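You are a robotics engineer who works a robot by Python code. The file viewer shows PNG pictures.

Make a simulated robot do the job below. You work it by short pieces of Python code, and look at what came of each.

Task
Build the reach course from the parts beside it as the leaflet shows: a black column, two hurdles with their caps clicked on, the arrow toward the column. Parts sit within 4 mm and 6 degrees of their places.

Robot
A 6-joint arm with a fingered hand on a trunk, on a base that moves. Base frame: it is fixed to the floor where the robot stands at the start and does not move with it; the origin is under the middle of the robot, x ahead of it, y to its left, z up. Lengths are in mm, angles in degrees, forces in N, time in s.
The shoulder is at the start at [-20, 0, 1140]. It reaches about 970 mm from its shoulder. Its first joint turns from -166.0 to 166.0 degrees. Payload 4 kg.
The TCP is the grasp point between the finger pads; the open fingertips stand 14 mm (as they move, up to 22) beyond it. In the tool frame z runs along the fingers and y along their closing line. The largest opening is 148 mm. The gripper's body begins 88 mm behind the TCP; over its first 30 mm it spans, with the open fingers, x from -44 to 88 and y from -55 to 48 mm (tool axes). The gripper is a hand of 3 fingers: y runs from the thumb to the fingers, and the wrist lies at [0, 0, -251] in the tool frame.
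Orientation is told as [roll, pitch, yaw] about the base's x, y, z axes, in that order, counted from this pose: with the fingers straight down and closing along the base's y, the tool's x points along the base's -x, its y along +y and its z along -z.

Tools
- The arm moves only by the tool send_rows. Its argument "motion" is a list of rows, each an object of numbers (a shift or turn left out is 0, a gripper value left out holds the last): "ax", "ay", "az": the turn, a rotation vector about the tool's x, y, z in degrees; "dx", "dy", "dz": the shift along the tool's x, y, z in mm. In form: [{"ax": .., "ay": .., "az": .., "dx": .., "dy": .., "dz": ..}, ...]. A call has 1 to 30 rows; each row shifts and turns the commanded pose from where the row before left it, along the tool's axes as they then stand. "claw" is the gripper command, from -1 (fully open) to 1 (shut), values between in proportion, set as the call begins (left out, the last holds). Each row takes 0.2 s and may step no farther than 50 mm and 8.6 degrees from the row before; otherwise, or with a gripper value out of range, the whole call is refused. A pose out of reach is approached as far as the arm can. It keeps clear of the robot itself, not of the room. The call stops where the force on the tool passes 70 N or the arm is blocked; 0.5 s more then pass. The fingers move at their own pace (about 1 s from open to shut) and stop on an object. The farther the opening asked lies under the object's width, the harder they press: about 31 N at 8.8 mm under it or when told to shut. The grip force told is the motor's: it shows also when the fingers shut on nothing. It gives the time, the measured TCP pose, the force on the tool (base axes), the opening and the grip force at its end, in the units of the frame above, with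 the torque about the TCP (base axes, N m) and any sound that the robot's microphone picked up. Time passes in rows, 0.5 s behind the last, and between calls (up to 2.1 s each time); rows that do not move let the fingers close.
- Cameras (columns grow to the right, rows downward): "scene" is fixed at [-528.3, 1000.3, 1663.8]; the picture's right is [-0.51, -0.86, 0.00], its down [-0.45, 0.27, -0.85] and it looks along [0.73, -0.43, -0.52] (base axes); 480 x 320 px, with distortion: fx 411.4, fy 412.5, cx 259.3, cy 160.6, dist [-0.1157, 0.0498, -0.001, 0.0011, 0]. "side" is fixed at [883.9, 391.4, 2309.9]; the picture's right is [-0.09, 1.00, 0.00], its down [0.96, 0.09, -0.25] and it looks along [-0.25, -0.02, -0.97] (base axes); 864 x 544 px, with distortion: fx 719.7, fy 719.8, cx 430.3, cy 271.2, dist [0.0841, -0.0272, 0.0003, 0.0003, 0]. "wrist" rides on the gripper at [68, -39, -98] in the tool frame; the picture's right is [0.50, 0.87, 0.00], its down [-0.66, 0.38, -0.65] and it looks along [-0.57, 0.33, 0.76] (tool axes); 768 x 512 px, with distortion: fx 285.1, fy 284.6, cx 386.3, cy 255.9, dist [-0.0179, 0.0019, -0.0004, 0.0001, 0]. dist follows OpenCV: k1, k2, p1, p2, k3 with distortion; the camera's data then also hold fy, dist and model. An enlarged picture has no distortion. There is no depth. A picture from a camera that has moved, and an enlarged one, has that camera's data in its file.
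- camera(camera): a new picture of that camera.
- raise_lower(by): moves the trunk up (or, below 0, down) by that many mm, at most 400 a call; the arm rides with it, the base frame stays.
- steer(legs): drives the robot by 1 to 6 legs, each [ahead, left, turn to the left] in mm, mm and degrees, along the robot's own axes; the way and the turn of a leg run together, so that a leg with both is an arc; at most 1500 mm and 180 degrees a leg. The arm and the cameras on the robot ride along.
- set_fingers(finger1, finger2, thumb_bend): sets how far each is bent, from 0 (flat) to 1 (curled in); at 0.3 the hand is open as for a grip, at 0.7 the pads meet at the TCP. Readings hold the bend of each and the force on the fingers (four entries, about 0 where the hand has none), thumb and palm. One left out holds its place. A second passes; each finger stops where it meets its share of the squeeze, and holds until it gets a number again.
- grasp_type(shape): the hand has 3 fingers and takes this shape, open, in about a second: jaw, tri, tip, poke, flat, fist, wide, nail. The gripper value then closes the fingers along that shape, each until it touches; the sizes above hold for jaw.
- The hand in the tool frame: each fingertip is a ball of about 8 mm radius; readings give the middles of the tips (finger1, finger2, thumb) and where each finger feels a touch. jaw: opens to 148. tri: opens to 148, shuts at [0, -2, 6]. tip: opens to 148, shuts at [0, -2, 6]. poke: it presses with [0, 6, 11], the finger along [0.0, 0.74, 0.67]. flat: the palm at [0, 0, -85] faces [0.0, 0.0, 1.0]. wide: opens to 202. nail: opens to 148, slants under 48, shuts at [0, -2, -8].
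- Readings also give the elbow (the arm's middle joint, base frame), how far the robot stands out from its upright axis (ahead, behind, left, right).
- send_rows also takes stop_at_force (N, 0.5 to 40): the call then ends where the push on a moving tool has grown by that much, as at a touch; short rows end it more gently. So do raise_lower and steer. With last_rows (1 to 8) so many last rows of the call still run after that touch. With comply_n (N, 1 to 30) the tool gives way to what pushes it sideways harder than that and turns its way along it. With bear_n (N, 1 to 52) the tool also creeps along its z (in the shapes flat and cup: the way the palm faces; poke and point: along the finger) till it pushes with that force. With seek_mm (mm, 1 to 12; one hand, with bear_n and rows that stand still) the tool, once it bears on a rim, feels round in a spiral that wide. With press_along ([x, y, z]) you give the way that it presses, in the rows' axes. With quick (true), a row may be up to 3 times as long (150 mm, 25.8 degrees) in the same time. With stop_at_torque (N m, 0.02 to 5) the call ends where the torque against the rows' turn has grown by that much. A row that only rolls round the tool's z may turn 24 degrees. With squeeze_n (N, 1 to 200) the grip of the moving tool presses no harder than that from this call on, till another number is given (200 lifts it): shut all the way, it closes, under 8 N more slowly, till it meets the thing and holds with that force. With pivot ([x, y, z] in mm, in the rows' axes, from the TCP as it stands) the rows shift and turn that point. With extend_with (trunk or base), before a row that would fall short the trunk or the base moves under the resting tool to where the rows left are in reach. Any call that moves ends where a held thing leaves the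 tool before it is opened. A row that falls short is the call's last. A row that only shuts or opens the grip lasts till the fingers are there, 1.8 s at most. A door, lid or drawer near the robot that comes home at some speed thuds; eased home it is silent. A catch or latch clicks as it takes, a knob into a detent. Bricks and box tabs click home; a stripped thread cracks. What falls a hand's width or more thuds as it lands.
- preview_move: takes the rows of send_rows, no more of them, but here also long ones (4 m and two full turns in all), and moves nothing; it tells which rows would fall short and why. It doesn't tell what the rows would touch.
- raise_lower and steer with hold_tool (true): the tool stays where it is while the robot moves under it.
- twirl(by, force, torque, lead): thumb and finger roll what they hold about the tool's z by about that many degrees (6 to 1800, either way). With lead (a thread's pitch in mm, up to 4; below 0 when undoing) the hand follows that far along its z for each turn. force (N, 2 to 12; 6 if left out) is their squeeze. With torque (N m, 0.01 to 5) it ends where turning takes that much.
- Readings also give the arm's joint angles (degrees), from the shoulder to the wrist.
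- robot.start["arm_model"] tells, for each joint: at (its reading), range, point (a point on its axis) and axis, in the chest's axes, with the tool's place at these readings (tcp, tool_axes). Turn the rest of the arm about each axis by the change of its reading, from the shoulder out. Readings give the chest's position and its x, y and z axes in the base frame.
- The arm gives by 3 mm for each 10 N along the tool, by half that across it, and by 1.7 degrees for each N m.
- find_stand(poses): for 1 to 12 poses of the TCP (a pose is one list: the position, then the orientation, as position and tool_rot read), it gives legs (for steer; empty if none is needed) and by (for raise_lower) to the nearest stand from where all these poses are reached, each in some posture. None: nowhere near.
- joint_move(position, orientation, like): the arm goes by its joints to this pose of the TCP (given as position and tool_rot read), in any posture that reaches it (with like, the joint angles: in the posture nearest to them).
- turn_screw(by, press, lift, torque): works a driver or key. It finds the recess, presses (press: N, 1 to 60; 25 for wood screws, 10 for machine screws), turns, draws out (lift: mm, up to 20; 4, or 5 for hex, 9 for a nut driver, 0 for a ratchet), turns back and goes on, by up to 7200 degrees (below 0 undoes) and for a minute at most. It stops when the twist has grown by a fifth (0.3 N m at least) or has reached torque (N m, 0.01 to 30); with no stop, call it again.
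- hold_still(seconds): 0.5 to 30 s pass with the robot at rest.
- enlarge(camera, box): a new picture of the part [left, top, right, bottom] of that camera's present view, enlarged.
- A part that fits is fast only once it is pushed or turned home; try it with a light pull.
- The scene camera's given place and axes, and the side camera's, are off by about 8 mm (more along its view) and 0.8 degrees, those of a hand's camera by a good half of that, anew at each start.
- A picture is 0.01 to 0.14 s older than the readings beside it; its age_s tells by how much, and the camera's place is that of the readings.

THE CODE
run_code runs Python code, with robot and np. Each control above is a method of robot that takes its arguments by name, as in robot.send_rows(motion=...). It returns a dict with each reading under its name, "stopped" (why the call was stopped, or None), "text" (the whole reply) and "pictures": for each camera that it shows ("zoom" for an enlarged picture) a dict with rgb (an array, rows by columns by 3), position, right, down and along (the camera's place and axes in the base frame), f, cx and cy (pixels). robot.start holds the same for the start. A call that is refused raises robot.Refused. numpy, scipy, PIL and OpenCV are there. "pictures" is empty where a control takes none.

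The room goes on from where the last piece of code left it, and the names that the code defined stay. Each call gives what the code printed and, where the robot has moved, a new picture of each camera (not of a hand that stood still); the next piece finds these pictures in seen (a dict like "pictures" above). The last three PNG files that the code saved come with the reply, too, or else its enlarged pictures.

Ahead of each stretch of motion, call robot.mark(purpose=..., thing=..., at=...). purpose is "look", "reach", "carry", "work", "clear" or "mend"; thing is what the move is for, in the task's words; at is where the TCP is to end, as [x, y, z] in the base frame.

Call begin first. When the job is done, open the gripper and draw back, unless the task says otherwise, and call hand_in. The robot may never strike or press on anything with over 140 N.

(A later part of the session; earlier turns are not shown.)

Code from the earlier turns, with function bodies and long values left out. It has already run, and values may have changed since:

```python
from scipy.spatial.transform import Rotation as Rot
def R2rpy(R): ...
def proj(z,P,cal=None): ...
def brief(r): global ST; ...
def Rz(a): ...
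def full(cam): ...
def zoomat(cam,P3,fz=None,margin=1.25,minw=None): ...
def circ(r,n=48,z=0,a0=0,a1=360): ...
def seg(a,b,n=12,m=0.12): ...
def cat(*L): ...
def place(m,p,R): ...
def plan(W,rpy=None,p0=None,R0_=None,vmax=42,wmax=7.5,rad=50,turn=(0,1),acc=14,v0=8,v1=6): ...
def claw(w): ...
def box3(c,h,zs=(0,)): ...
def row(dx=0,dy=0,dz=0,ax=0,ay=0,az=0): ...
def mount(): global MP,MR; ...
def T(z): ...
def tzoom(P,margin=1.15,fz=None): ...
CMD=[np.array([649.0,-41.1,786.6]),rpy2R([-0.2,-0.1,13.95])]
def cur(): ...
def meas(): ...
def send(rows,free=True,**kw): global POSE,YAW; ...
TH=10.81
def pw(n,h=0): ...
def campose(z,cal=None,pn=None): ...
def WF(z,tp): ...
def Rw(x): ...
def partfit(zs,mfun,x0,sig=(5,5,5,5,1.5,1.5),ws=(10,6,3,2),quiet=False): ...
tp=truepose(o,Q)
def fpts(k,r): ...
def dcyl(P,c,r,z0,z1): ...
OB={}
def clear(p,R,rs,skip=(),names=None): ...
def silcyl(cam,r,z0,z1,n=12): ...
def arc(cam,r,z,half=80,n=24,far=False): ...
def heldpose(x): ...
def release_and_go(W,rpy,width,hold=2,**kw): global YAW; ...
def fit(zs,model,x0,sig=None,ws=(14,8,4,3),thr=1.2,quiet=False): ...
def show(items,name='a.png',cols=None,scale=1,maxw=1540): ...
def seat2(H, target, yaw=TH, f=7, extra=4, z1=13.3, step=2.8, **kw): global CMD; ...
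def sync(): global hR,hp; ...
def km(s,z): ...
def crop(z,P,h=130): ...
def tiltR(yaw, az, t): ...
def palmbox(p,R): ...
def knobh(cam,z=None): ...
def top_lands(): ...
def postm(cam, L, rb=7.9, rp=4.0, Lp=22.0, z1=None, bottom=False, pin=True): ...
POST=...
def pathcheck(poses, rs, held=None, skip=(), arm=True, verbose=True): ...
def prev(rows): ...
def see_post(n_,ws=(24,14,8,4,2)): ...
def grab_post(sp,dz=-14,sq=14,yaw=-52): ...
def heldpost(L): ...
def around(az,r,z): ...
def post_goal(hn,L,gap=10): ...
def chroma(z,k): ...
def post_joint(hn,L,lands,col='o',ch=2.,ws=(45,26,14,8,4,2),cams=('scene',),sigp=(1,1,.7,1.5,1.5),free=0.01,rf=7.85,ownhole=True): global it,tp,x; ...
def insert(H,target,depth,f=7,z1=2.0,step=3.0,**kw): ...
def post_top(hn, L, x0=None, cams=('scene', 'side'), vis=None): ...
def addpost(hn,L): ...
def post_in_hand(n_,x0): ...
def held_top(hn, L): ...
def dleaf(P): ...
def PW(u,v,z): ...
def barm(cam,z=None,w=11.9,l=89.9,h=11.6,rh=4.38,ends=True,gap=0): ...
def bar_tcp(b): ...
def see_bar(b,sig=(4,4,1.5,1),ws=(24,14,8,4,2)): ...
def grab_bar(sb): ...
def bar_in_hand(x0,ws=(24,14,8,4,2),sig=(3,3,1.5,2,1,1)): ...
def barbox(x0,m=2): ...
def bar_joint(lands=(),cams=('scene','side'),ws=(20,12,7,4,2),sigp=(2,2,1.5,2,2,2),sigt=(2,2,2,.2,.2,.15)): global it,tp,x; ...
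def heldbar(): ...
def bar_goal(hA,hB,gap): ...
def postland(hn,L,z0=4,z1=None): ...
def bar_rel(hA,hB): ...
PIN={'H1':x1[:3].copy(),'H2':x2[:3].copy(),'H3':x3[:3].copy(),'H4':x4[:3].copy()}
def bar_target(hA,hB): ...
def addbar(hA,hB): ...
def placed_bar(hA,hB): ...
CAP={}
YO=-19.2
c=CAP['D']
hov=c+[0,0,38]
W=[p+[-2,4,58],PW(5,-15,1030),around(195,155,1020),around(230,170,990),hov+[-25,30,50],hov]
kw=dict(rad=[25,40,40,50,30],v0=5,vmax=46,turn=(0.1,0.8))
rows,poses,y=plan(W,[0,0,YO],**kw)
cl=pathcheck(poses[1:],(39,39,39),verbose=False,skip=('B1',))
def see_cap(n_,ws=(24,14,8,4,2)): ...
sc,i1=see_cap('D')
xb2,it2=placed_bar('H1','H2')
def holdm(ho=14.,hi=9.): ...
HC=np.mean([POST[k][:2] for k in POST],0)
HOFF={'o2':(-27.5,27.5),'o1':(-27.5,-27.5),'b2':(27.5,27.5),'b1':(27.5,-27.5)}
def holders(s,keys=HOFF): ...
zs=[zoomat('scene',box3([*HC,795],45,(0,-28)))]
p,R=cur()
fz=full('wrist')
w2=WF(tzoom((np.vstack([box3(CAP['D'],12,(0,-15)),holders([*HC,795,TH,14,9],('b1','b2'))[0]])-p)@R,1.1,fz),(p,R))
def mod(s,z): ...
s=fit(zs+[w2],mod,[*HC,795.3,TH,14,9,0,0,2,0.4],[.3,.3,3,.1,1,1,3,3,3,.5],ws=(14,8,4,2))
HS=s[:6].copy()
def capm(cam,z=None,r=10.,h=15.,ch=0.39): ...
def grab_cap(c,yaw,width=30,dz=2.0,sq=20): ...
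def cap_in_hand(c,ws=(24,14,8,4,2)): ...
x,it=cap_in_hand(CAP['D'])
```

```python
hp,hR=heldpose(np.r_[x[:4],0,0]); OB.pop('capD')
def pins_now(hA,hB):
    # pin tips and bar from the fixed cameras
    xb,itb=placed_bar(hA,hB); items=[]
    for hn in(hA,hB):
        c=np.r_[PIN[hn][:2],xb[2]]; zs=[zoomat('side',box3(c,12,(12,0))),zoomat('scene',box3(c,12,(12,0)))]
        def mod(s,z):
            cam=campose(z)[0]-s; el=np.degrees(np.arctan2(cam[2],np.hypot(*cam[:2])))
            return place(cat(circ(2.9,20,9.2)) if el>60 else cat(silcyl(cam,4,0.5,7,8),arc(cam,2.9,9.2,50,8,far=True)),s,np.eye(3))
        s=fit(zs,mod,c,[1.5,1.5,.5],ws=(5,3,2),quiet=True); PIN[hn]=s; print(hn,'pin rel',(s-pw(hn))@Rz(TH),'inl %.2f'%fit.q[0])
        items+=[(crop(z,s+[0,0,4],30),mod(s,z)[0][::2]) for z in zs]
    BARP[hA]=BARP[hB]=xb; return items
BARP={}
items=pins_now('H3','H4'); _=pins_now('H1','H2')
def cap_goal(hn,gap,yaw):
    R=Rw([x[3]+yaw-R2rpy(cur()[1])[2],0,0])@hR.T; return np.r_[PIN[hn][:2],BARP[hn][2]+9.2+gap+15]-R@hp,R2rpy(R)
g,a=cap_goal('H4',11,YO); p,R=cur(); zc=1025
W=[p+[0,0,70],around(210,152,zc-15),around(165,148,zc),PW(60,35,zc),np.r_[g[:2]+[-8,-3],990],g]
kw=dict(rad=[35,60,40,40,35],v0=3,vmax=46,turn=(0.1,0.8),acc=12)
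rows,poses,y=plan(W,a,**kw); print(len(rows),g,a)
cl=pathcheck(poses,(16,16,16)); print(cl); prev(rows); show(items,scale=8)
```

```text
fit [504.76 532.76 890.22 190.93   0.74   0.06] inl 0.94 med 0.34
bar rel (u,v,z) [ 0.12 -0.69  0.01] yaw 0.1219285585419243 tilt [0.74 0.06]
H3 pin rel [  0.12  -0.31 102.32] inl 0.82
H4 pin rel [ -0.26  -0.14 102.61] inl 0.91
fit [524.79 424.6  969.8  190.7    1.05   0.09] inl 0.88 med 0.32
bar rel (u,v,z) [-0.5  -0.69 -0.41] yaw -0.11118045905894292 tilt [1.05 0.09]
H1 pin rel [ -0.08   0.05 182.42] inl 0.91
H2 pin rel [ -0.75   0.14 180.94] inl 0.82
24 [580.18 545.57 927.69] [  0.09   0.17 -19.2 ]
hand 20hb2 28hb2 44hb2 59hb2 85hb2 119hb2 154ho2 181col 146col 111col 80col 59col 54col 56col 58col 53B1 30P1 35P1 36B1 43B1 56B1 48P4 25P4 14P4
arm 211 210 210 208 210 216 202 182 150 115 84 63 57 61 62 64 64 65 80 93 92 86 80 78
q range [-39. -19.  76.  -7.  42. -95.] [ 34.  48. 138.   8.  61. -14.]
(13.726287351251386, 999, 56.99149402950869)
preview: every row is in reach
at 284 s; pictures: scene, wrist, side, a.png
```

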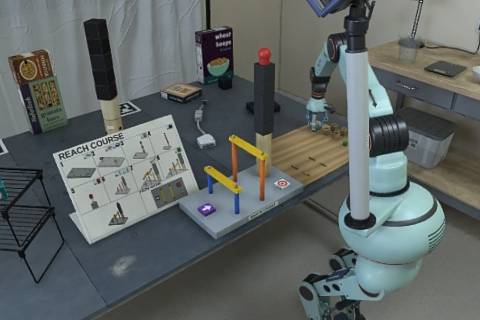

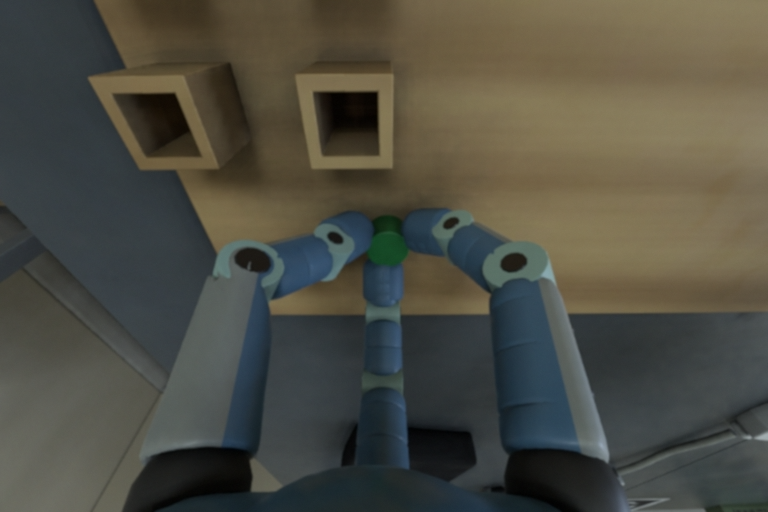

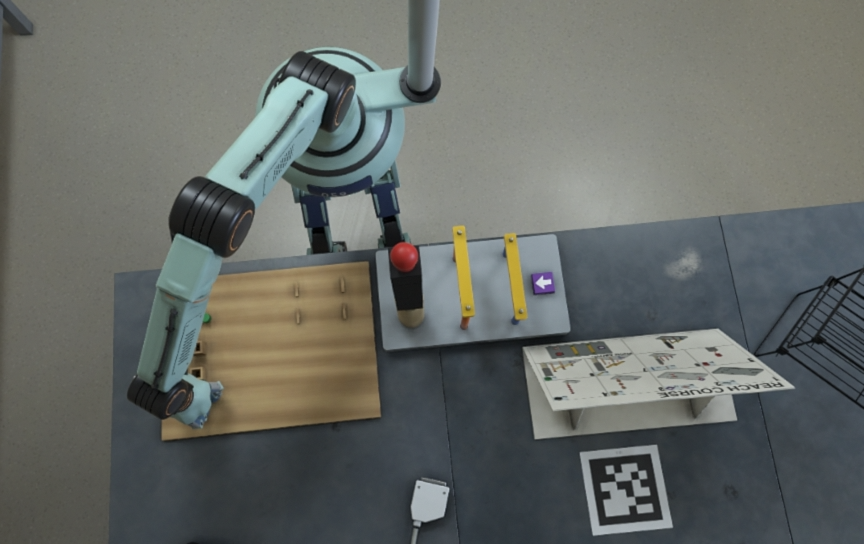

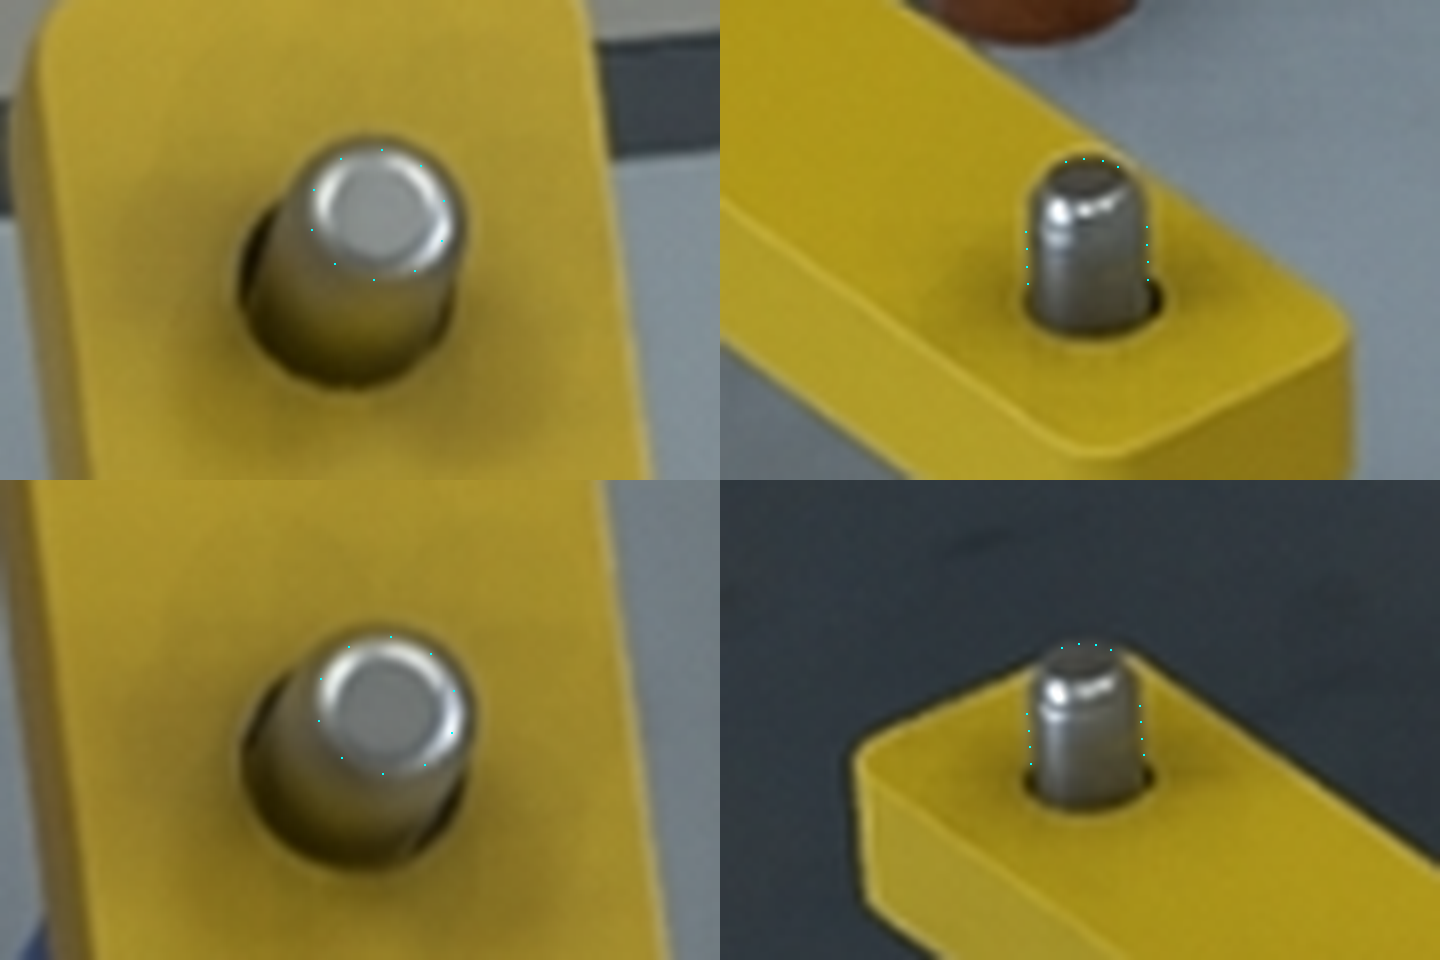

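```python
W[-1]=g+[0,0,1]; rows,poses,y=plan(W,a,**kw)
robot.mark(purpose='carry',thing='first green cap',at=[round(g[0]),round(g[1]),round(g[2]-20)])
r=send(rows)
def capview(hn):
    p,R=cur(); c=np.r_[PIN[hn][:2],BARP[hn][2]]
    return [WF(tzoom((box3(c,22,(0,38))-p)@R,1.1),(p,R)),zoomat('scene',box3(c,20,(0,40))),zoomat('side',box3(c,20,(0,40)))]
zs=capview('H4'); p,R=cur(); xb=BARP['H4']
Pm=lambda z:np.vstack([place(capm(campose(z)[0]-(p+R@hp)),p+R@hp,np.eye(3))[0][::2],place(barm(Rz(xb[3]).T@(campose(z)[0]-xb[:3])),xb[:3],Rz(xb[3]))[0]])
show([(zs[0],Pm(zs[0])),(crop(zs[1],PIN['H4']+[0,0,15],70),Pm(zs[1]))],scale=1); 
show([(crop(zs[1],PIN['H4']+[0,0,15],60),None),(crop(zs[2],PIN['H4']+[0,0,15],60),None)],scale=4,name='b.png')
```

```text
STOP: None | t 289.7 | position [581.9, 544.8, 927.2] | tool_rot [-0.1, 0.2, -19.4] | contact_force [0.5, 0.0, 0.0] | ft_torque [0.0, -0.02, -0.01] | grip_width 13.5 | finger_force 13.9 | bend [0.65, 0.68, 0.67] | finger forces [16.8, 10.0, 0.0, 0.0, 13.3, 0.0] | fingertips [[14.5, 10.9, 6.1], [-10.5, 7.2, 5.0], [0.1, -13.2, 6.2]]
   > touch: [[10.6, 6.6, 5.6], [-5.8, 5.5, 6.2], [0.7, -8.2, 5.1]]
   > joints allow a turn about the tool's z of: [180.0, -150.0]
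   e [ 1.72 -0.77 -1.49] [-0.17  0.09 -0.2 ] q [-38.  28.  90.  -7.  55. -15.]
at 290 s; pictures: scene, wrist, side, a.png, b.png
```

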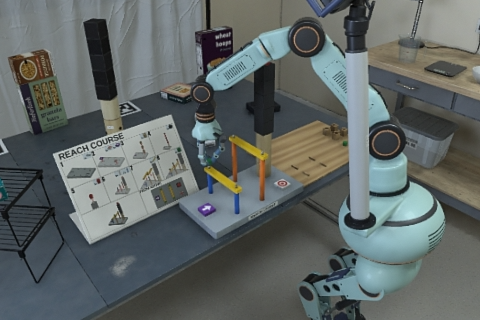

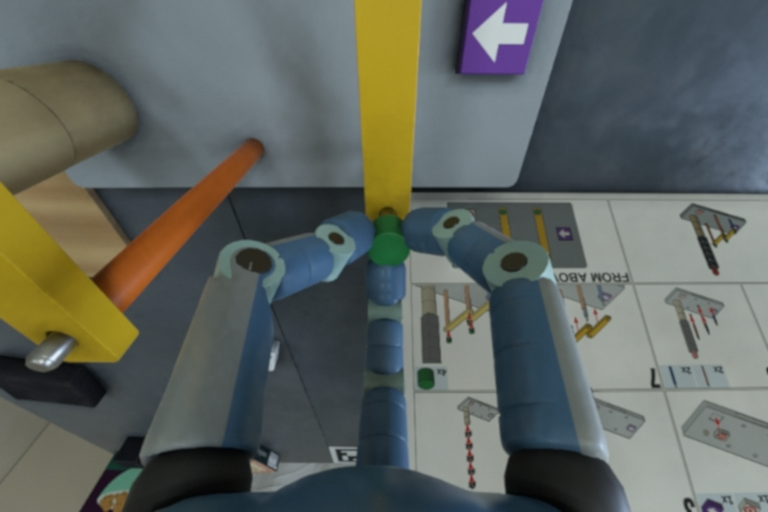

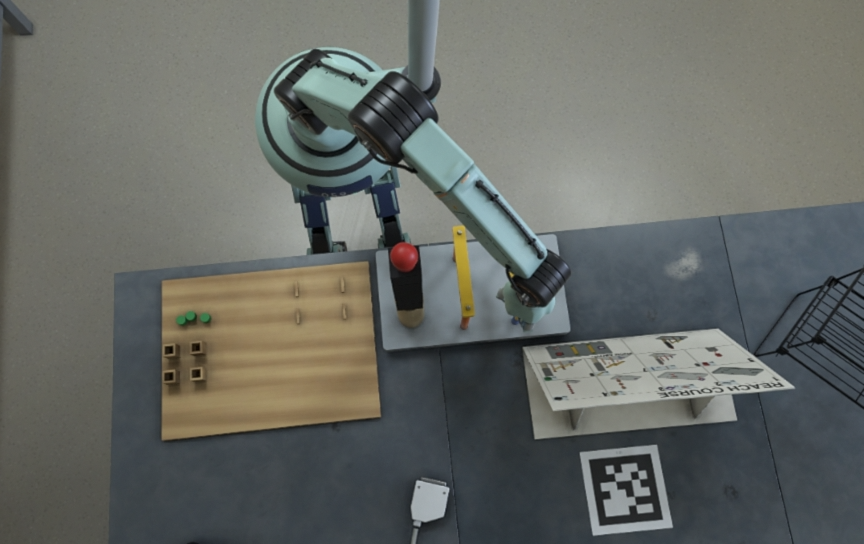

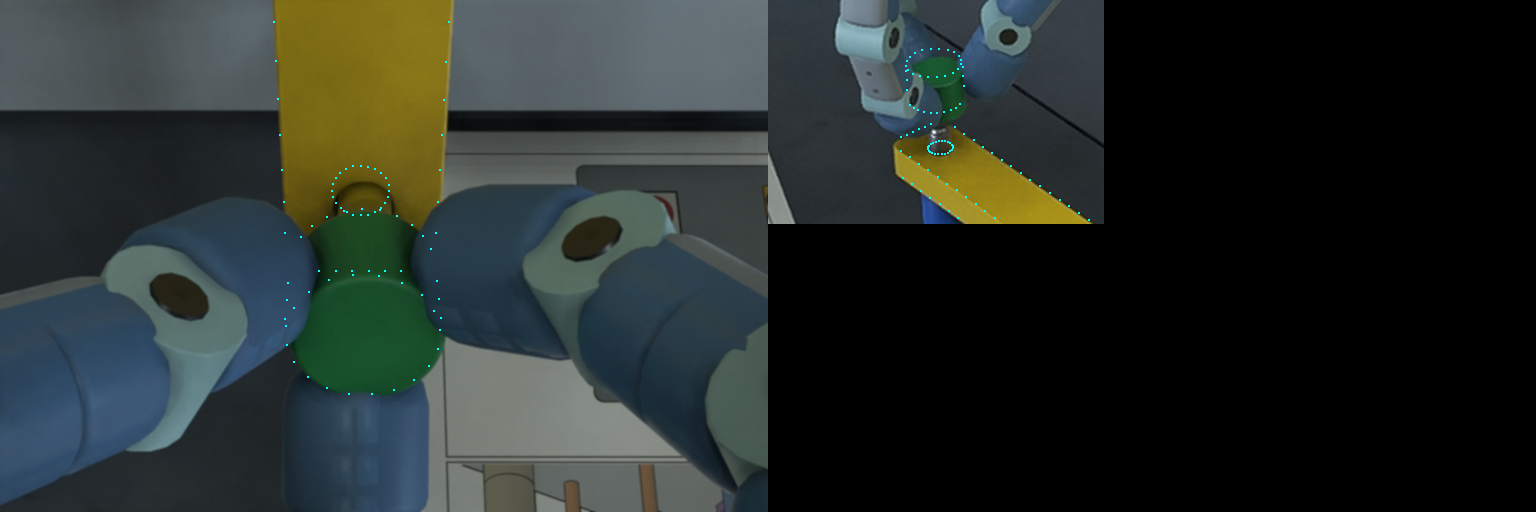

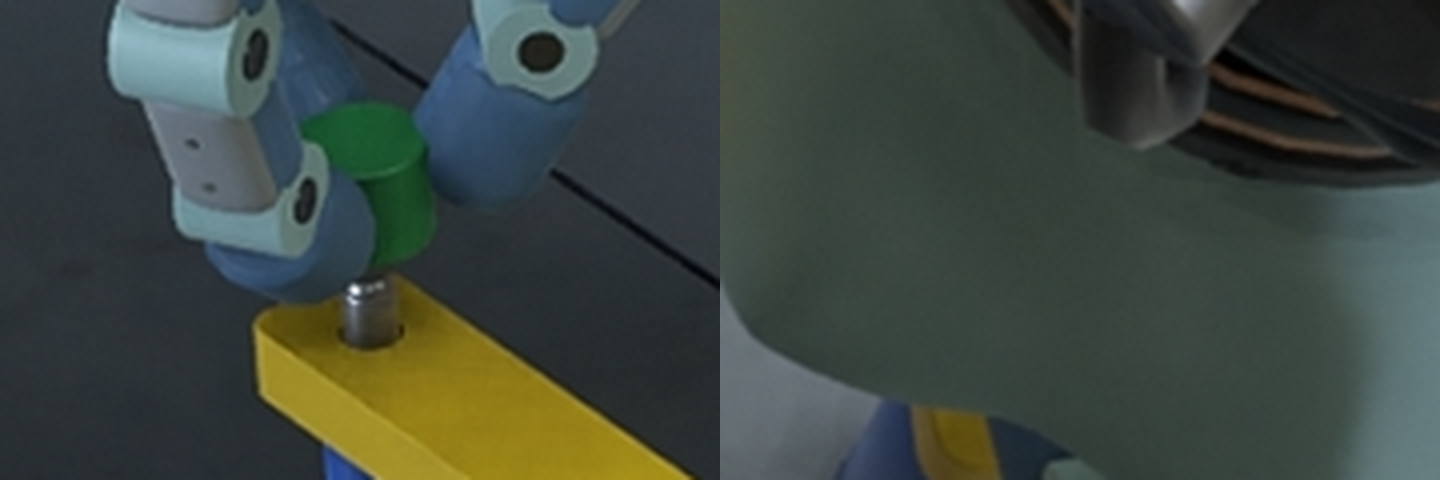

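```python
def vis_mask(P,cam,p,R,grow=1.2):
    # drop model points hidden by (or right at) the fingers
    rs=[np.hypot(t[0],t[1]) for t in ST['fingertips']]; L=[fpts(k,r_) for k,r_ in enumerate(rs)]
    S=np.vstack([l[0] for l in L])@R.T+p; rad=np.concatenate([l[1] for l in L])+grow
    d=cam-P; d/=np.linalg.norm(d,axis=1)[:,None]; v=S[None]-P[:,None]; t=np.maximum((v*d[:,None]).sum(2),0)
    return (np.linalg.norm(v-t[...,None]*d[:,None],axis=2)>rad).all(1)
def capm2(cam,r=10.,h=15.):
    return cat(circ(r-0.25,72,-0.2),arc(cam,r-0.1,-h+0.2,85,40),silcyl(cam,r,0,-h,12))
def cap_joint(hn,lands=(),ws=(24,14,8,4,2),sigp=(1,1,1,3,3),pinarc=True,cams=('scene',)):
    global tp,x,it
    p,R=cur(); fz=full('wrist'); c0=p+R@hp; R1=R@hR; zs=[]; cw=p+R@MP; xb=BARP[hn]; pc=np.r_[PIN[hn][:2],xb[2]]
    def add(z,k,m): z=dict(z); z.pop('g',None); z['k']=k; z['m']=m; zs.append(z)
    def msk(m,W_,cam): k=vis_mask(W_,cam,p,R); return m[0][k],m[1][k]
    zc_=tzoom((np.vstack([box3(c0,14,(0,-15)),box3(pc,8)])-p)@R,1.1,fz)
    m=capm2(R1.T@(cw-c0)); add(zc_,'h',msk(m,place(m,c0,R1)[0],cw))
    for c_ in cams:
        z=zoomat(c_,box3(c0,20,(0,-15))); cam=campose(z)[0]; m=capm2(R1.T@(cam-c0)); add(z,'f',msk(m,place(m,c0,R1)[0],cam))
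    # the bar's long edges as the wrist camera sees them
    Rb=Rw(xb[3:]); m=place(cat(*[seg((-88,s_*11.9,0),(88,s_*11.9,0),60,0.02) for s_ in(-1,1)]),xb[:3],Rb); m=msk(m,m[0],cw)
    uv=proj(T(fz),(m[0]-p)@R); k=(uv[:,0]>5)&(uv[:,0]<763)&(uv[:,1]>5)&(uv[:,1]<507)&(((m[0]-cw)@R@MR[:,2])>10); m=(m[0][k],m[1][k])
    if len(m[0])>6: add(tzoom((m[0]-p)@R,1.1,fz),'l',m)
    if pinarc:
        hc=xb[:3]+Rb@[75*np.sign((pc-xb[:3])@Rb[:,0]),0,0]; add(zc_,'l',place(arc(cw-hc,4.38,0,55,16),hc,np.eye(3)))
    for m_ in lands: add(tzoom((m_[0]-p)@R,1.3,fz),'l',m_)
    def un(s):
        R_=Rot.from_rotvec(s[3:6],degrees=True).as_matrix()@R
        return p+s[:3],R_,hp+s[6:9],Rot.from_rotvec([s[9],s[10],0],degrees=True).as_matrix()@hR
    def model(s,z):
        p_,R_,h_,Q_=un(s)
        if z['k']=='h': return place(z['m'],h_,Q_)
        if z['k']=='f': return place(z['m'],p_+R_@h_,R_@Q_)
        return (z['m'][0]-p_)@R_,z['m'][1]@R_
    s=fit(zs,model,np.zeros(11),[2,2,2,.2,.2,.15,*sigp],ws=ws); print('   sd',fit.sd)
    p_,R_,h_,Q_=un(s); tp=(p_,R_); Rr=R_@Q_; yaw0=np.degrees(np.arctan2(Rr[1,0],Rr[0,0]))
    e=Rot.from_matrix(Rr@Rz(-yaw0)).as_rotvec(degrees=True); x=np.r_[p_+R_@h_,yaw0+e[2],e[0],e[1]]
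    it=[(z,model(s,z)[0]) for z in zs]; sync(); rr=(x[:3]+Rr@[0,0,-15]-pc)@Rz(TH)
    print('true tcp',p_,R2rpy(R_),'in tool',h_); print('cap bottom rel. to pin axis / bar top (u,v,z)',rr,'tilt',x[4:]); return rr
LC={'H4':lambda:[postland('H2',150)]}
rr=cap_joint('H4',LC['H4']())
CMD[0]=tp[0].copy(); CMD[1]=tp[1].copy(); rr=cap_joint('H4',LC['H4'](),ws=(6,4,2))
def showcap(): show([it[0],(crop(it[1][0],x[:3]+[0,0,-12],52),it[1][1][::2])]+it[2:4],scale=1)
show([(crop(it[1][0],x[:3]+[0,0,-12],50),it[1][1][::2])],scale=5,name='b.png'); show([it[0]]+it[2:])
```

```text
fit [-1.53 -0.36 -1.67 -0.08  0.09 -0.15 -0.12  0.69  0.15  0.47 -0.61] inl 0.80 med 0.42
   sd [0.15 0.05 0.21 0.05 0.05 0.05 0.14 0.12 0.24 0.56 0.39]
true tcp [579.07 545.02 926.65] [ -0.06   0.24 -19.4 ] in tool [2.54 1.59 2.43]
cap bottom rel. to pin axis / bar top (u,v,z) [-0.69 -0.   19.01] tilt [-0.77 -0.31]
fit [ 0.41 -0.06 -0.56 -0.04  0.   -0.13 -0.07  0.09  0.17  0.05  0.06] inl 0.77 med 0.42
   sd [0.15 0.05 0.22 0.04 0.05 0.05 0.15 0.13 0.25 0.55 0.42]
true tcp [579.49 544.96 926.1 ] [ -0.1    0.22 -19.53] in tool [2.47 1.68 2.6 ]
cap bottom rel. to pin axis / bar top (u,v,z) [-0.21 -0.11 18.28] tilt [-0.84 -0.24]
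at 290 s; pictures: b.png, a.png
```

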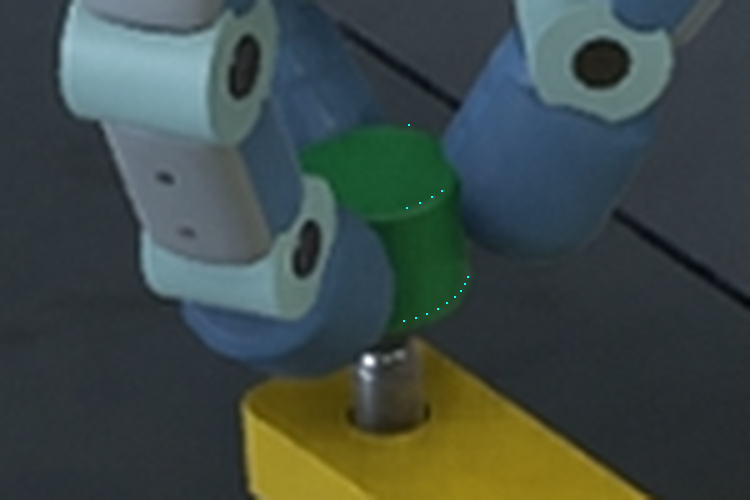

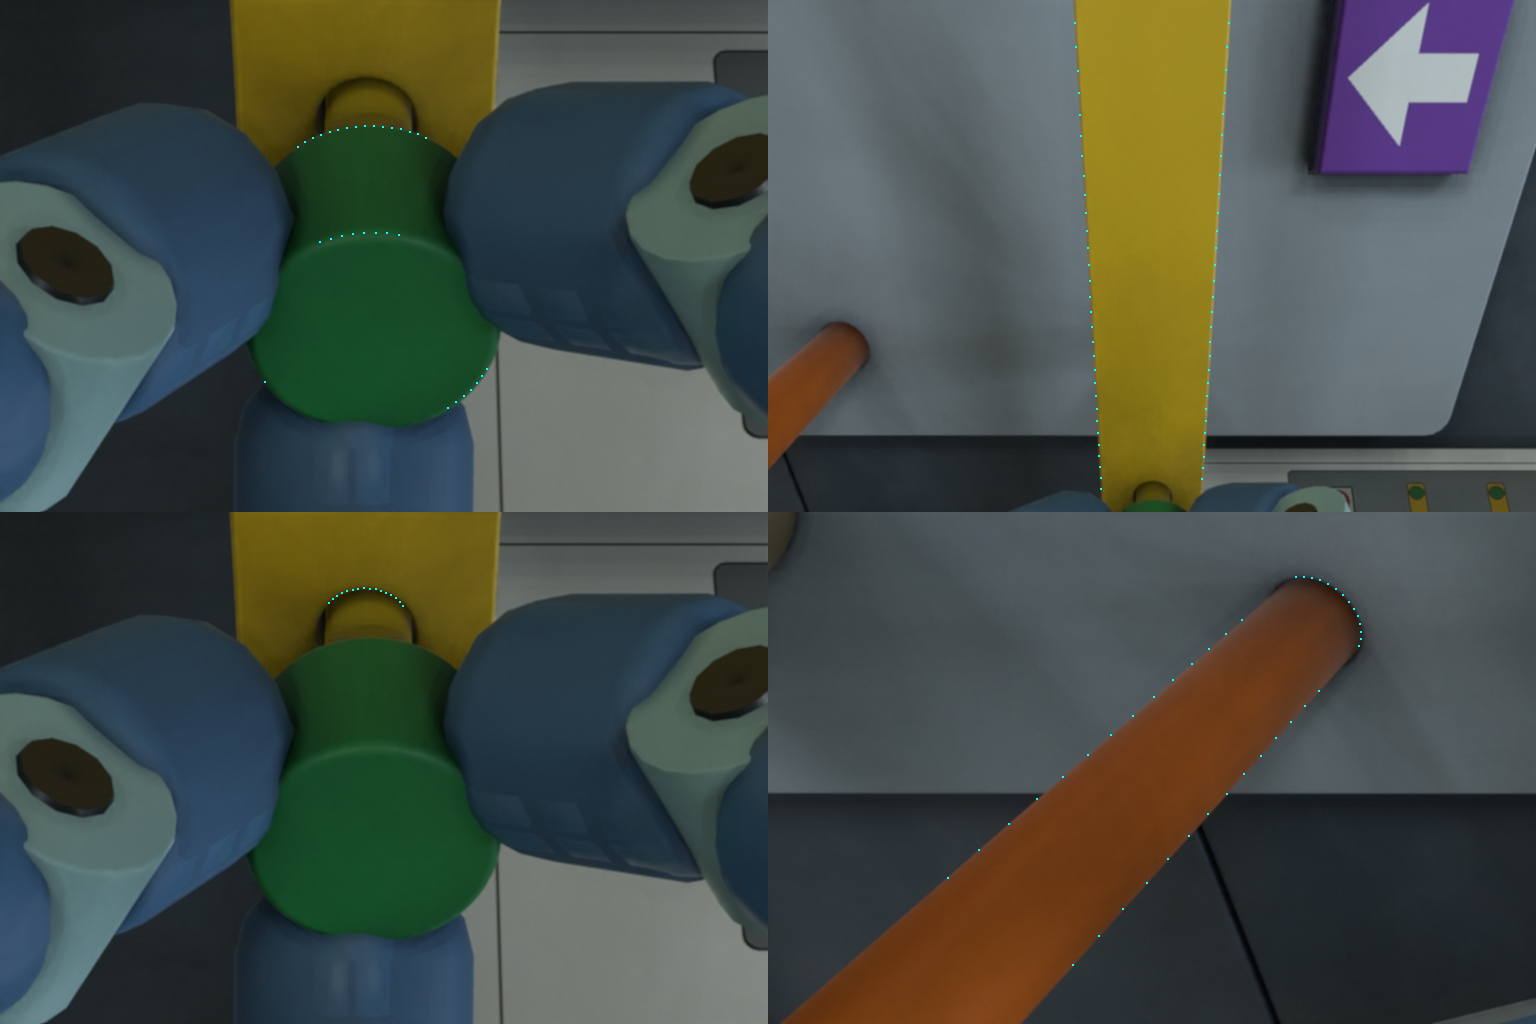

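```python
def pin_base(hn): return np.r_[PIN[hn][:2],BARP[hn][2]]
r=seat2(15,pin_base('H4'),yaw=x[3],f=6,extra=2.5,z1=12,step=2.5)
print(r['text'][-400:])
CMD[0]=np.array(r['position'])-[2,0,1]
rr=cap_joint('H4',LC['H4'](),pinarc=False)
show([(crop(it[1][0],x[:3]+[0,0,-12],50),it[1][1][::2]),(crop(it[1][0],x[:3]+[0,0,-12],50),None)],scale=5,name='b.png'); show([it[0]]+it[2:3])
```

```text
STOP: None | t 292.0 | position [580.6, 545.0, 908.6] | tool_rot [0.6, 0.6, -19.4] | contact_force [0.4, 0.1, 2.3] | ft_torque [0.01, -0.02, -0.02] | grip_width 13.6 | finger_force 19.7 | bend [0.65, 0.68, 0.67] | finger forces [20.4, 13.2, 0.0, 0.0, 16.9, 0.0] | fingertips [[14.7, 10.5, 5.8], [-10.5, 7.2, 5.0], [0.1, -13.9, 5.3]]
   > touch: [[11.2, 7.8, 6.0], [-6.1, 6.0, 5.2], [-0.1, -7.8, 5.4]]
   > joints allow a turn about the tool's z of: [180.0, -150.0]
   > heard: snap
   e [0.86 0.15 3.33] [-0.05 -0.12  0.12] q [-37.  29.  91.  -7.  52. -15.]
 [-37.1, 29.1, 0.0, 90.7, -6.6, 52.0, -15.4]
elbow: [411.1, 298.3, 1341.3]
joints allow a turn about the tool's z of: [180.0, -150.0]
trunk travel left (down, up): [-218.0, 99.0]
robot x, y, heading: [263.7, 130.9, 14.4]
stands out: [472.0, 304.0, 383.0, 260.0]
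chest position: [198.0, 110.2, 1071.8]
chest axes: [[0.9539, 0.2463, -0.1716], [-0.25, 0.9683, 0.0], [0.1662, 0.0429, 0.9852]]
heard: snap
fit [ 0.78  0.02  0.4   0.04  0.06  0.18  0.02  0.11 -0.42  0.29  0.42] inl 0.86 med 0.36
   sd [0.21 0.06 0.2  0.05 0.06 0.07 0.13 0.12 0.22 0.48 0.38]
true tcp [579.38 545.02 908.  ] [  0.63   0.76 -19.31] in tool [2.49 1.79 2.18]
cap bottom rel. to pin axis / bar top (u,v,z) [-0.43  0.32  0.65] tilt [-0.1   0.52]
at 292 s; pictures: scene, wrist, side, b.png, a.png
```

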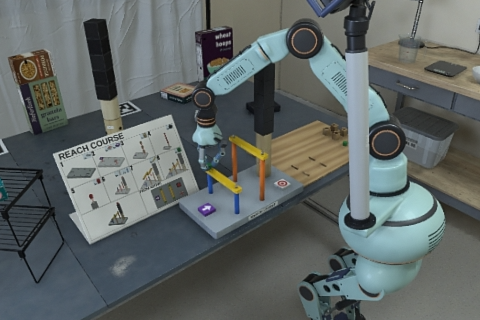

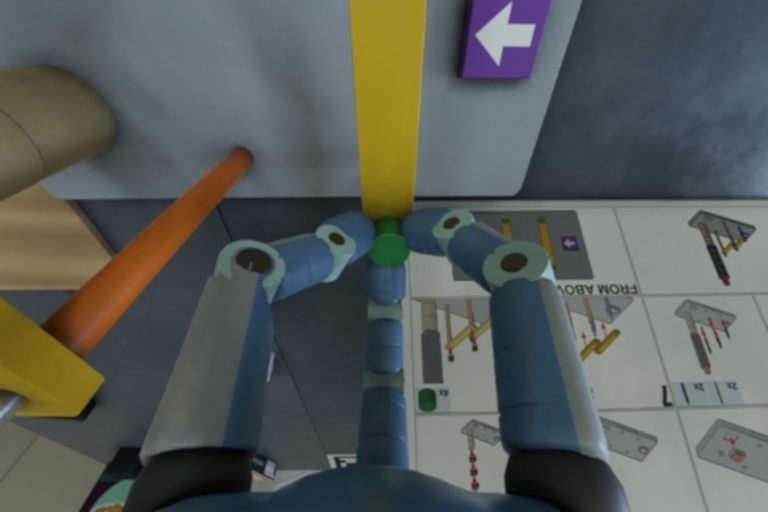

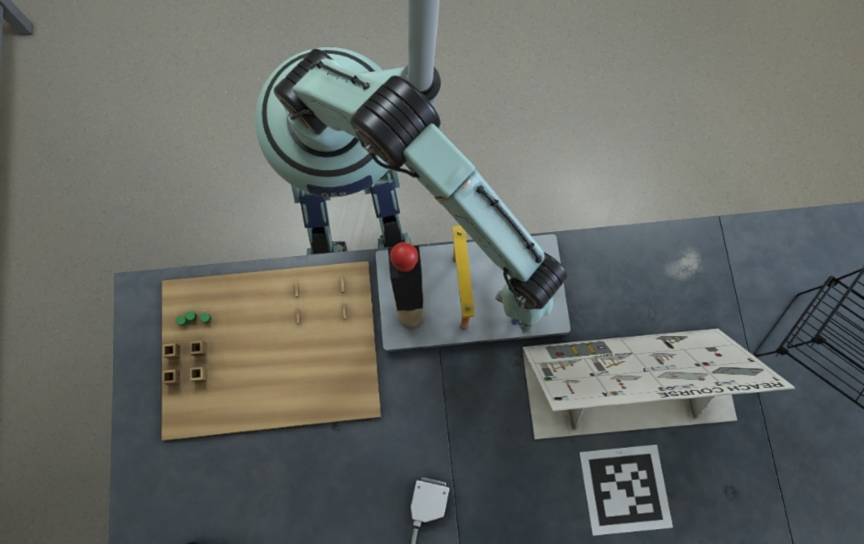

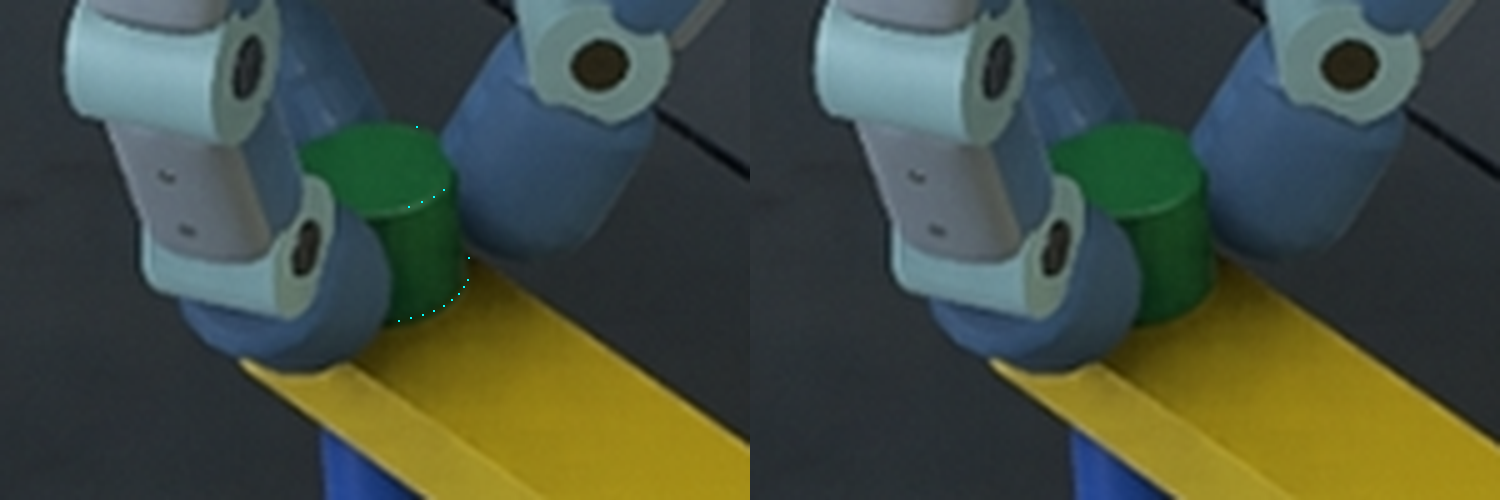

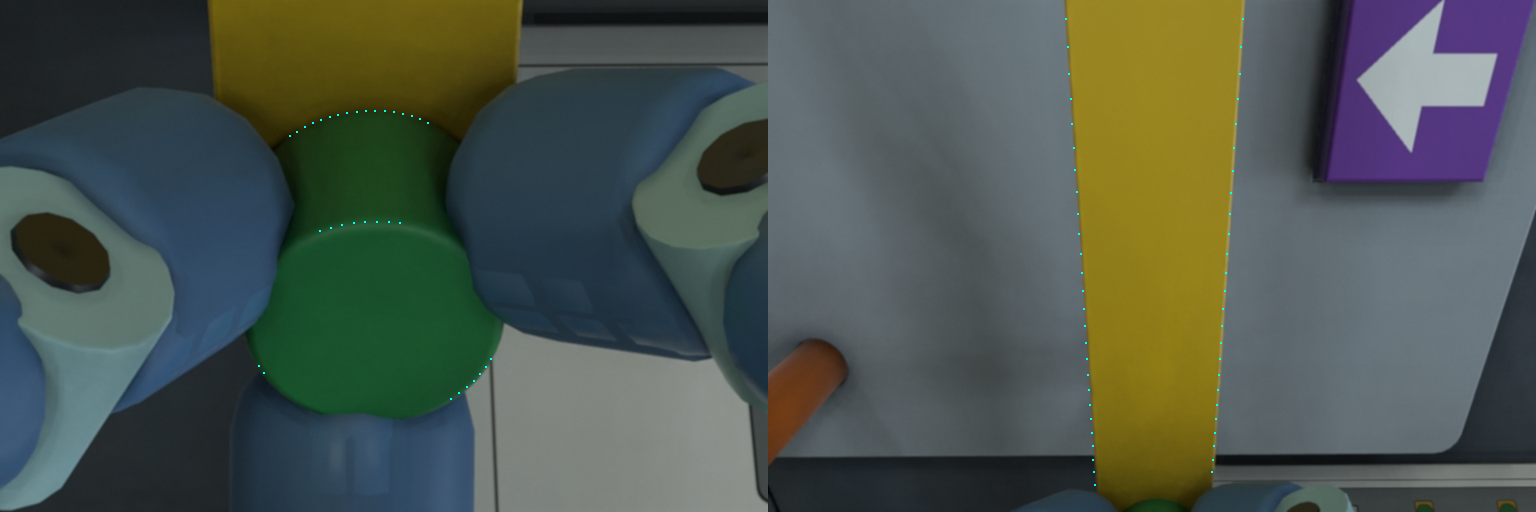

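```python
def bar_ends(hA,hB,cams=('scene',)):
    xb=BARP[hA]; zs=[zoomat(c_,barbox(xb),margin=1.15) for c_ in cams]; p,R=cur()
    for z in zs:
        cam=campose(z)[0]; m=barm(Rw(xb[3:]).T@(cam-xb[:3])); m=(m[0][48:],m[1][48:]); k=vis_mask(place(m,xb[:3],Rw(xb[3:]))[0],cam,p,R,3); z['m']=(m[0][k],m[1][k])
    def P_(s): return xb[:3]+[0,0,s[0]]+Rz(TH)@[0,s[2],0],Rot.from_rotvec(Rz(TH)@[0,s[1],0],degrees=True).as_matrix()@Rw(xb[3:])
    s=fit(zs,lambda s,z:place(z['m'],*P_(s)),[0,0,0],[3,2,.05],ws=(8,5,3,2),quiet=True)
    d=75*np.sin(np.radians(s[1])); print('bar rise at %s %.2f, at %s %.2f  (inl %.2f)'%(hA,s[0]+d,hB,s[0]-d,fit.q[0])); return zs[0],place(zs[0]['m'],*P_(s))[0]
CMD[0]=tp[0].copy(); CMD[1]=tp[1].copy()
b0=bar_ends('H3','H4')
robot.mark(purpose='work',thing='first green cap',at=[round(v) for v in tp[0]])
r=send([row(dz=1.5),row(dz=1.5),row(),row(dz=-3),row(dz=-3),row(dz=-2)])
b1=bar_ends('H3','H4')
show([(crop(b0[0],pin_base('H4'),70),None),(crop(b1[0],pin_base('H4'),70),None)],scale=3.6)
```

```text
bar rise at H3 -0.64, at H4 -1.13  (inl 1.00)
STOP: None | t 293.7 | position [580.7, 544.6, 911.4] | tool_rot [0.5, 0.7, -19.4] | contact_force [-0.1, 1.1, -0.7] | ft_torque [-0.03, 0.01, -0.01] | grip_width 13.1 | finger_force 14.2 | bend [0.65, 0.67, 0.67] | finger forces [17.5, 10.1, 0.0, 0.0, 13.2, 0.0] | fingertips [[14.7, 10.5, 5.8], [-11.0, 6.9, 5.3], [-0.4, -12.8, 6.0]]
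   > touch: [[11.5, 7.4, 6.1], [-6.5, 6.4, 5.7], [1.6, -8.0, 6.3]]
   > joints allow a turn about the tool's z of: [180.0, -150.0]
   e [ 1.28 -0.35 -1.6 ] [-0.14 -0.02 -0.08] q [-37.  29.  91.  -7.  52. -15.]
bar rise at H3 0.35, at H4 2.19  (inl 0.91)
at 294 s; pictures: scene, wrist, side, a.png
```

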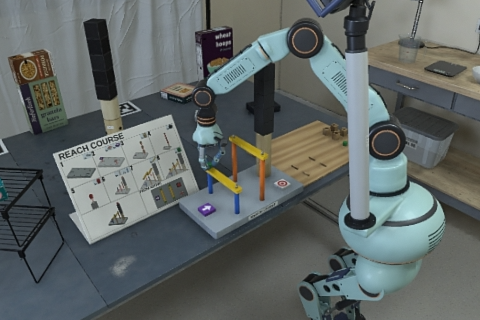

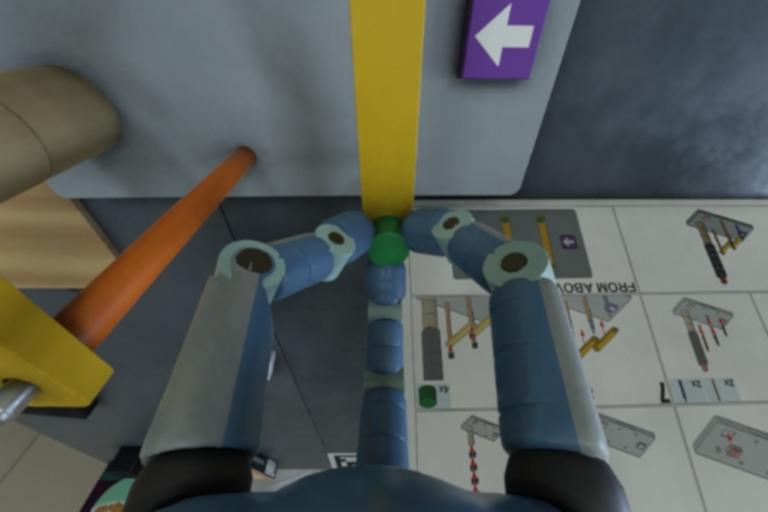

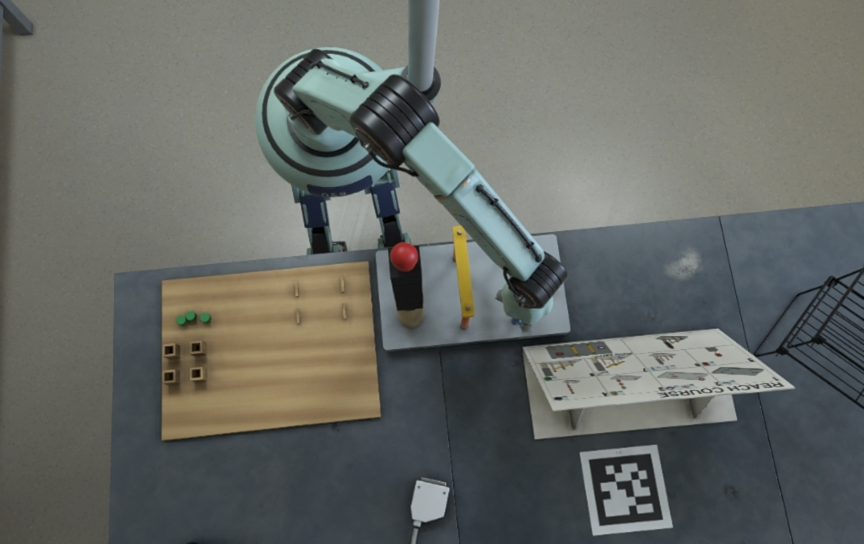

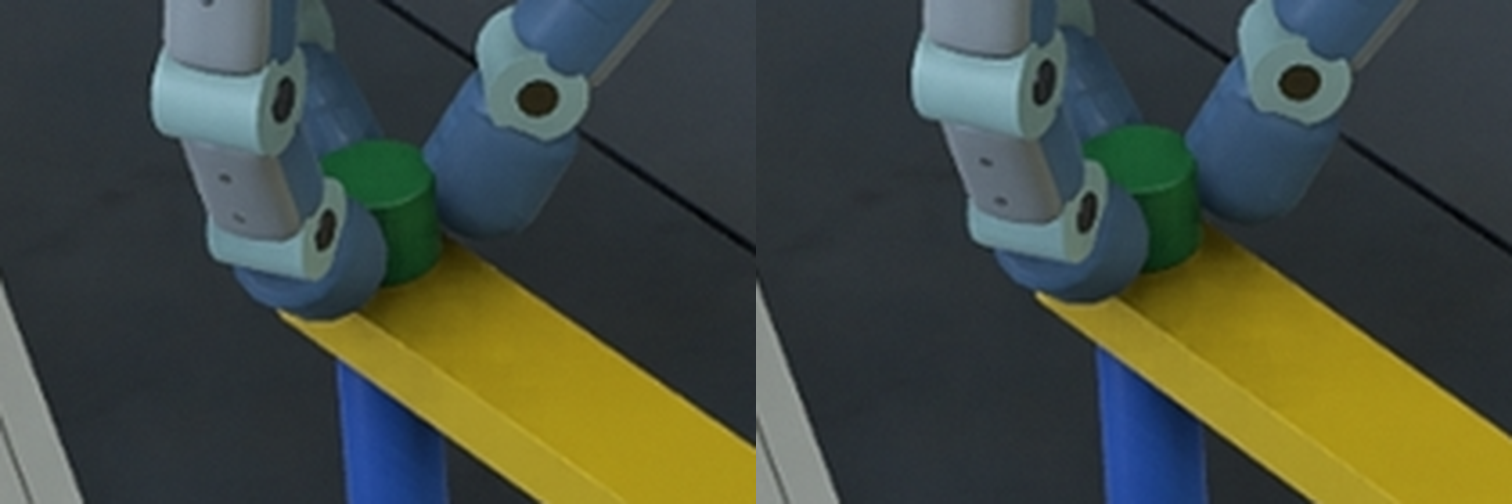

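```python
def addcap(hn):
    c=pin_base(hn); OB['C'+hn[1]]=lambda P,c=c: dcyl(P,c,10,c[2],c[2]+16)
def setdown(d=3.4):
    r=send([row(dz=d/2),row(dz=d/2)]); return r
def see_cap2(n_,others=(),hk=('o1','o2'),ws=(24,14,8,4,2)):
    # true TCP from the cap, its neighbours and the empty holders
    p,R=cur(); fz=full('wrist'); cw=p+R@MP; c=CAP[n_]
    def msk(m): k=vis_mask(m[0],cw,p,R); return m[0][k],m[1][k]
    mc=msk(place(capm(cw-c),c,np.eye(3))); mh=msk(holders(HS,hk))
    zs=[WF(tzoom((box3(c,16,(0,-15))-p)@R,1.15,fz),(p,R))]; zs[0]['m']=mc
    if len(mh[0])>10: z=WF(tzoom((mh[0]-p)@R,1.15,fz),(p,R)); z['m']=mh; zs.append(z)
    s=fit(zs,lambda s,z:(z['m'][0]+s[:3]+(np.r_[s[3:5],0] if z is zs[0] else 0),z['m'][1]),np.zeros(5),[3,3,3,1,1],ws=ws)
    it=[(z,z['m'][0]+s[:3]+(np.r_[s[3:5],0] if z is zs[0] else 0)) for z in zs]
    CMD[0]=CMD[0]-s[:3]; print('reading - true',meas()[0]-CMD[0]); return c+np.r_[s[3:5],0],it
r=setdown(); assert not r['stopped']
addcap('H4'); CMD[0]=pin_base('H4')+[0,0,15.3]-cur()[1]@hp; p,R=cur()
c=CAP['C']; hov=c+[0,0,38]; zc=1025
W=[p+[0,0,70],PW(85,55,zc),around(160,148,zc),around(212,152,zc-15),hov+[-15,35,45],hov]
kw=dict(rad=[30,40,40,60,30],v0=5,vmax=47,turn=(0.1,0.8))
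rows,poses,y=plan(W,[0,0,-60],**kw); print(len(rows)); cl=pathcheck(poses,(26,26,26)); print(cl)
cl=pathcheck(poses,(26,26,26),verbose=False,skip=('C4','B3','P4'))
assert prev(rows) and cl[0]>15 and cl[2]>20
robot.mark(purpose='reach',thing='second green cap',at=[round(c[0]),round(c[1]),round(c[2]+2)])
r=release_and_go(W,[0,0,-60],36,2,**kw)
sc,i1=see_cap2('C')
def placed_cap(hn):
    c=pin_base(hn)+[0,0,15.3]; zs=[zoomat('side',box3(c,14,(0,-15))),zoomat('scene',box3(c,14,(0,-15)))]
    xx,it=partfit(zs,capm,[*c,0,0,0],(2,2,2,.01,2,2),(8,4,2)); print('cap top rel. to the hole (u,v,z)',(xx[:3]-pw(hn))@Rz(TH),'tilt',xx[4:]); return [(crop(z,c-[0,0,8],50),P[::2]) for z,P in it]
i2=placed_cap('H4'); _=pins_now('H3','H3') if False else None
show(i1); show(i2,scale=5,name='b.png')
```

```text
STOP: None | t 294.5 | position [582.4, 545.1, 909.1] | tool_rot [0.6, 0.6, -19.4] | contact_force [0.4, -1.1, 0.2] | ft_torque [0.02, 0.01, 0.0] | grip_width 14.4 | finger_force 14.2 | bend [0.65, 0.67, 0.66] | finger forces [17.8, 10.2, 0.0, 0.0, 13.8, 0.0] | fingertips [[14.7, 10.5, 5.8], [-11.0, 6.9, 5.3], [0.3, -13.4, 4.8]]
   > touch: [[11.3, 6.8, 5.9], [-5.6, 6.1, 6.3], [1.2, -7.2, 4.6]]
   > joints allow a turn about the tool's z of: [180.0, -150.0]
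   e [ 2.69  0.19 -0.1 ] [-0.04 -0.14 -0.06] q [-37.  29.  91.  -7.  52. -16.]
21
Traceback (most recent call last):
  File "code155", line 21, in <module>
    rows,poses,y=plan(W,[0,0,-60],**kw); print(len(rows)); cl=pathcheck(poses,(26,26,26)); print(cl)
                                                              ~~~~~~~~~^^^^^^^^^^^^^^^^^^
  File "code111", line 10, in pathcheck
    d,n_=clear(p_,R_,rs,skip); dh,nh=999,''
         ~~~~~^^^^^^^^^^^^^^^
  File "code42", line 29, in clear
    d={n:float((OB[n](P)-rad).min()) for n in (names or OB) if n not in skip}; n=min(d,key=d.get); return d[n],n
                ~~~~~^^^
  File "code125", line 6, in dleaf
    e1=(LB-LA)/np.linalg.norm(LB-LA); e2=(LC-LA)-e1*((LC-LA)@e1); h=np.linalg.norm(e2); e2=e2/h; e3=np.cross(e1,e2)
                                          ~~^~~
TypeError: unsupported operand type(s) for -: 'dict' and 'float'
at 295 s; pictures: scene, wrist, side
```

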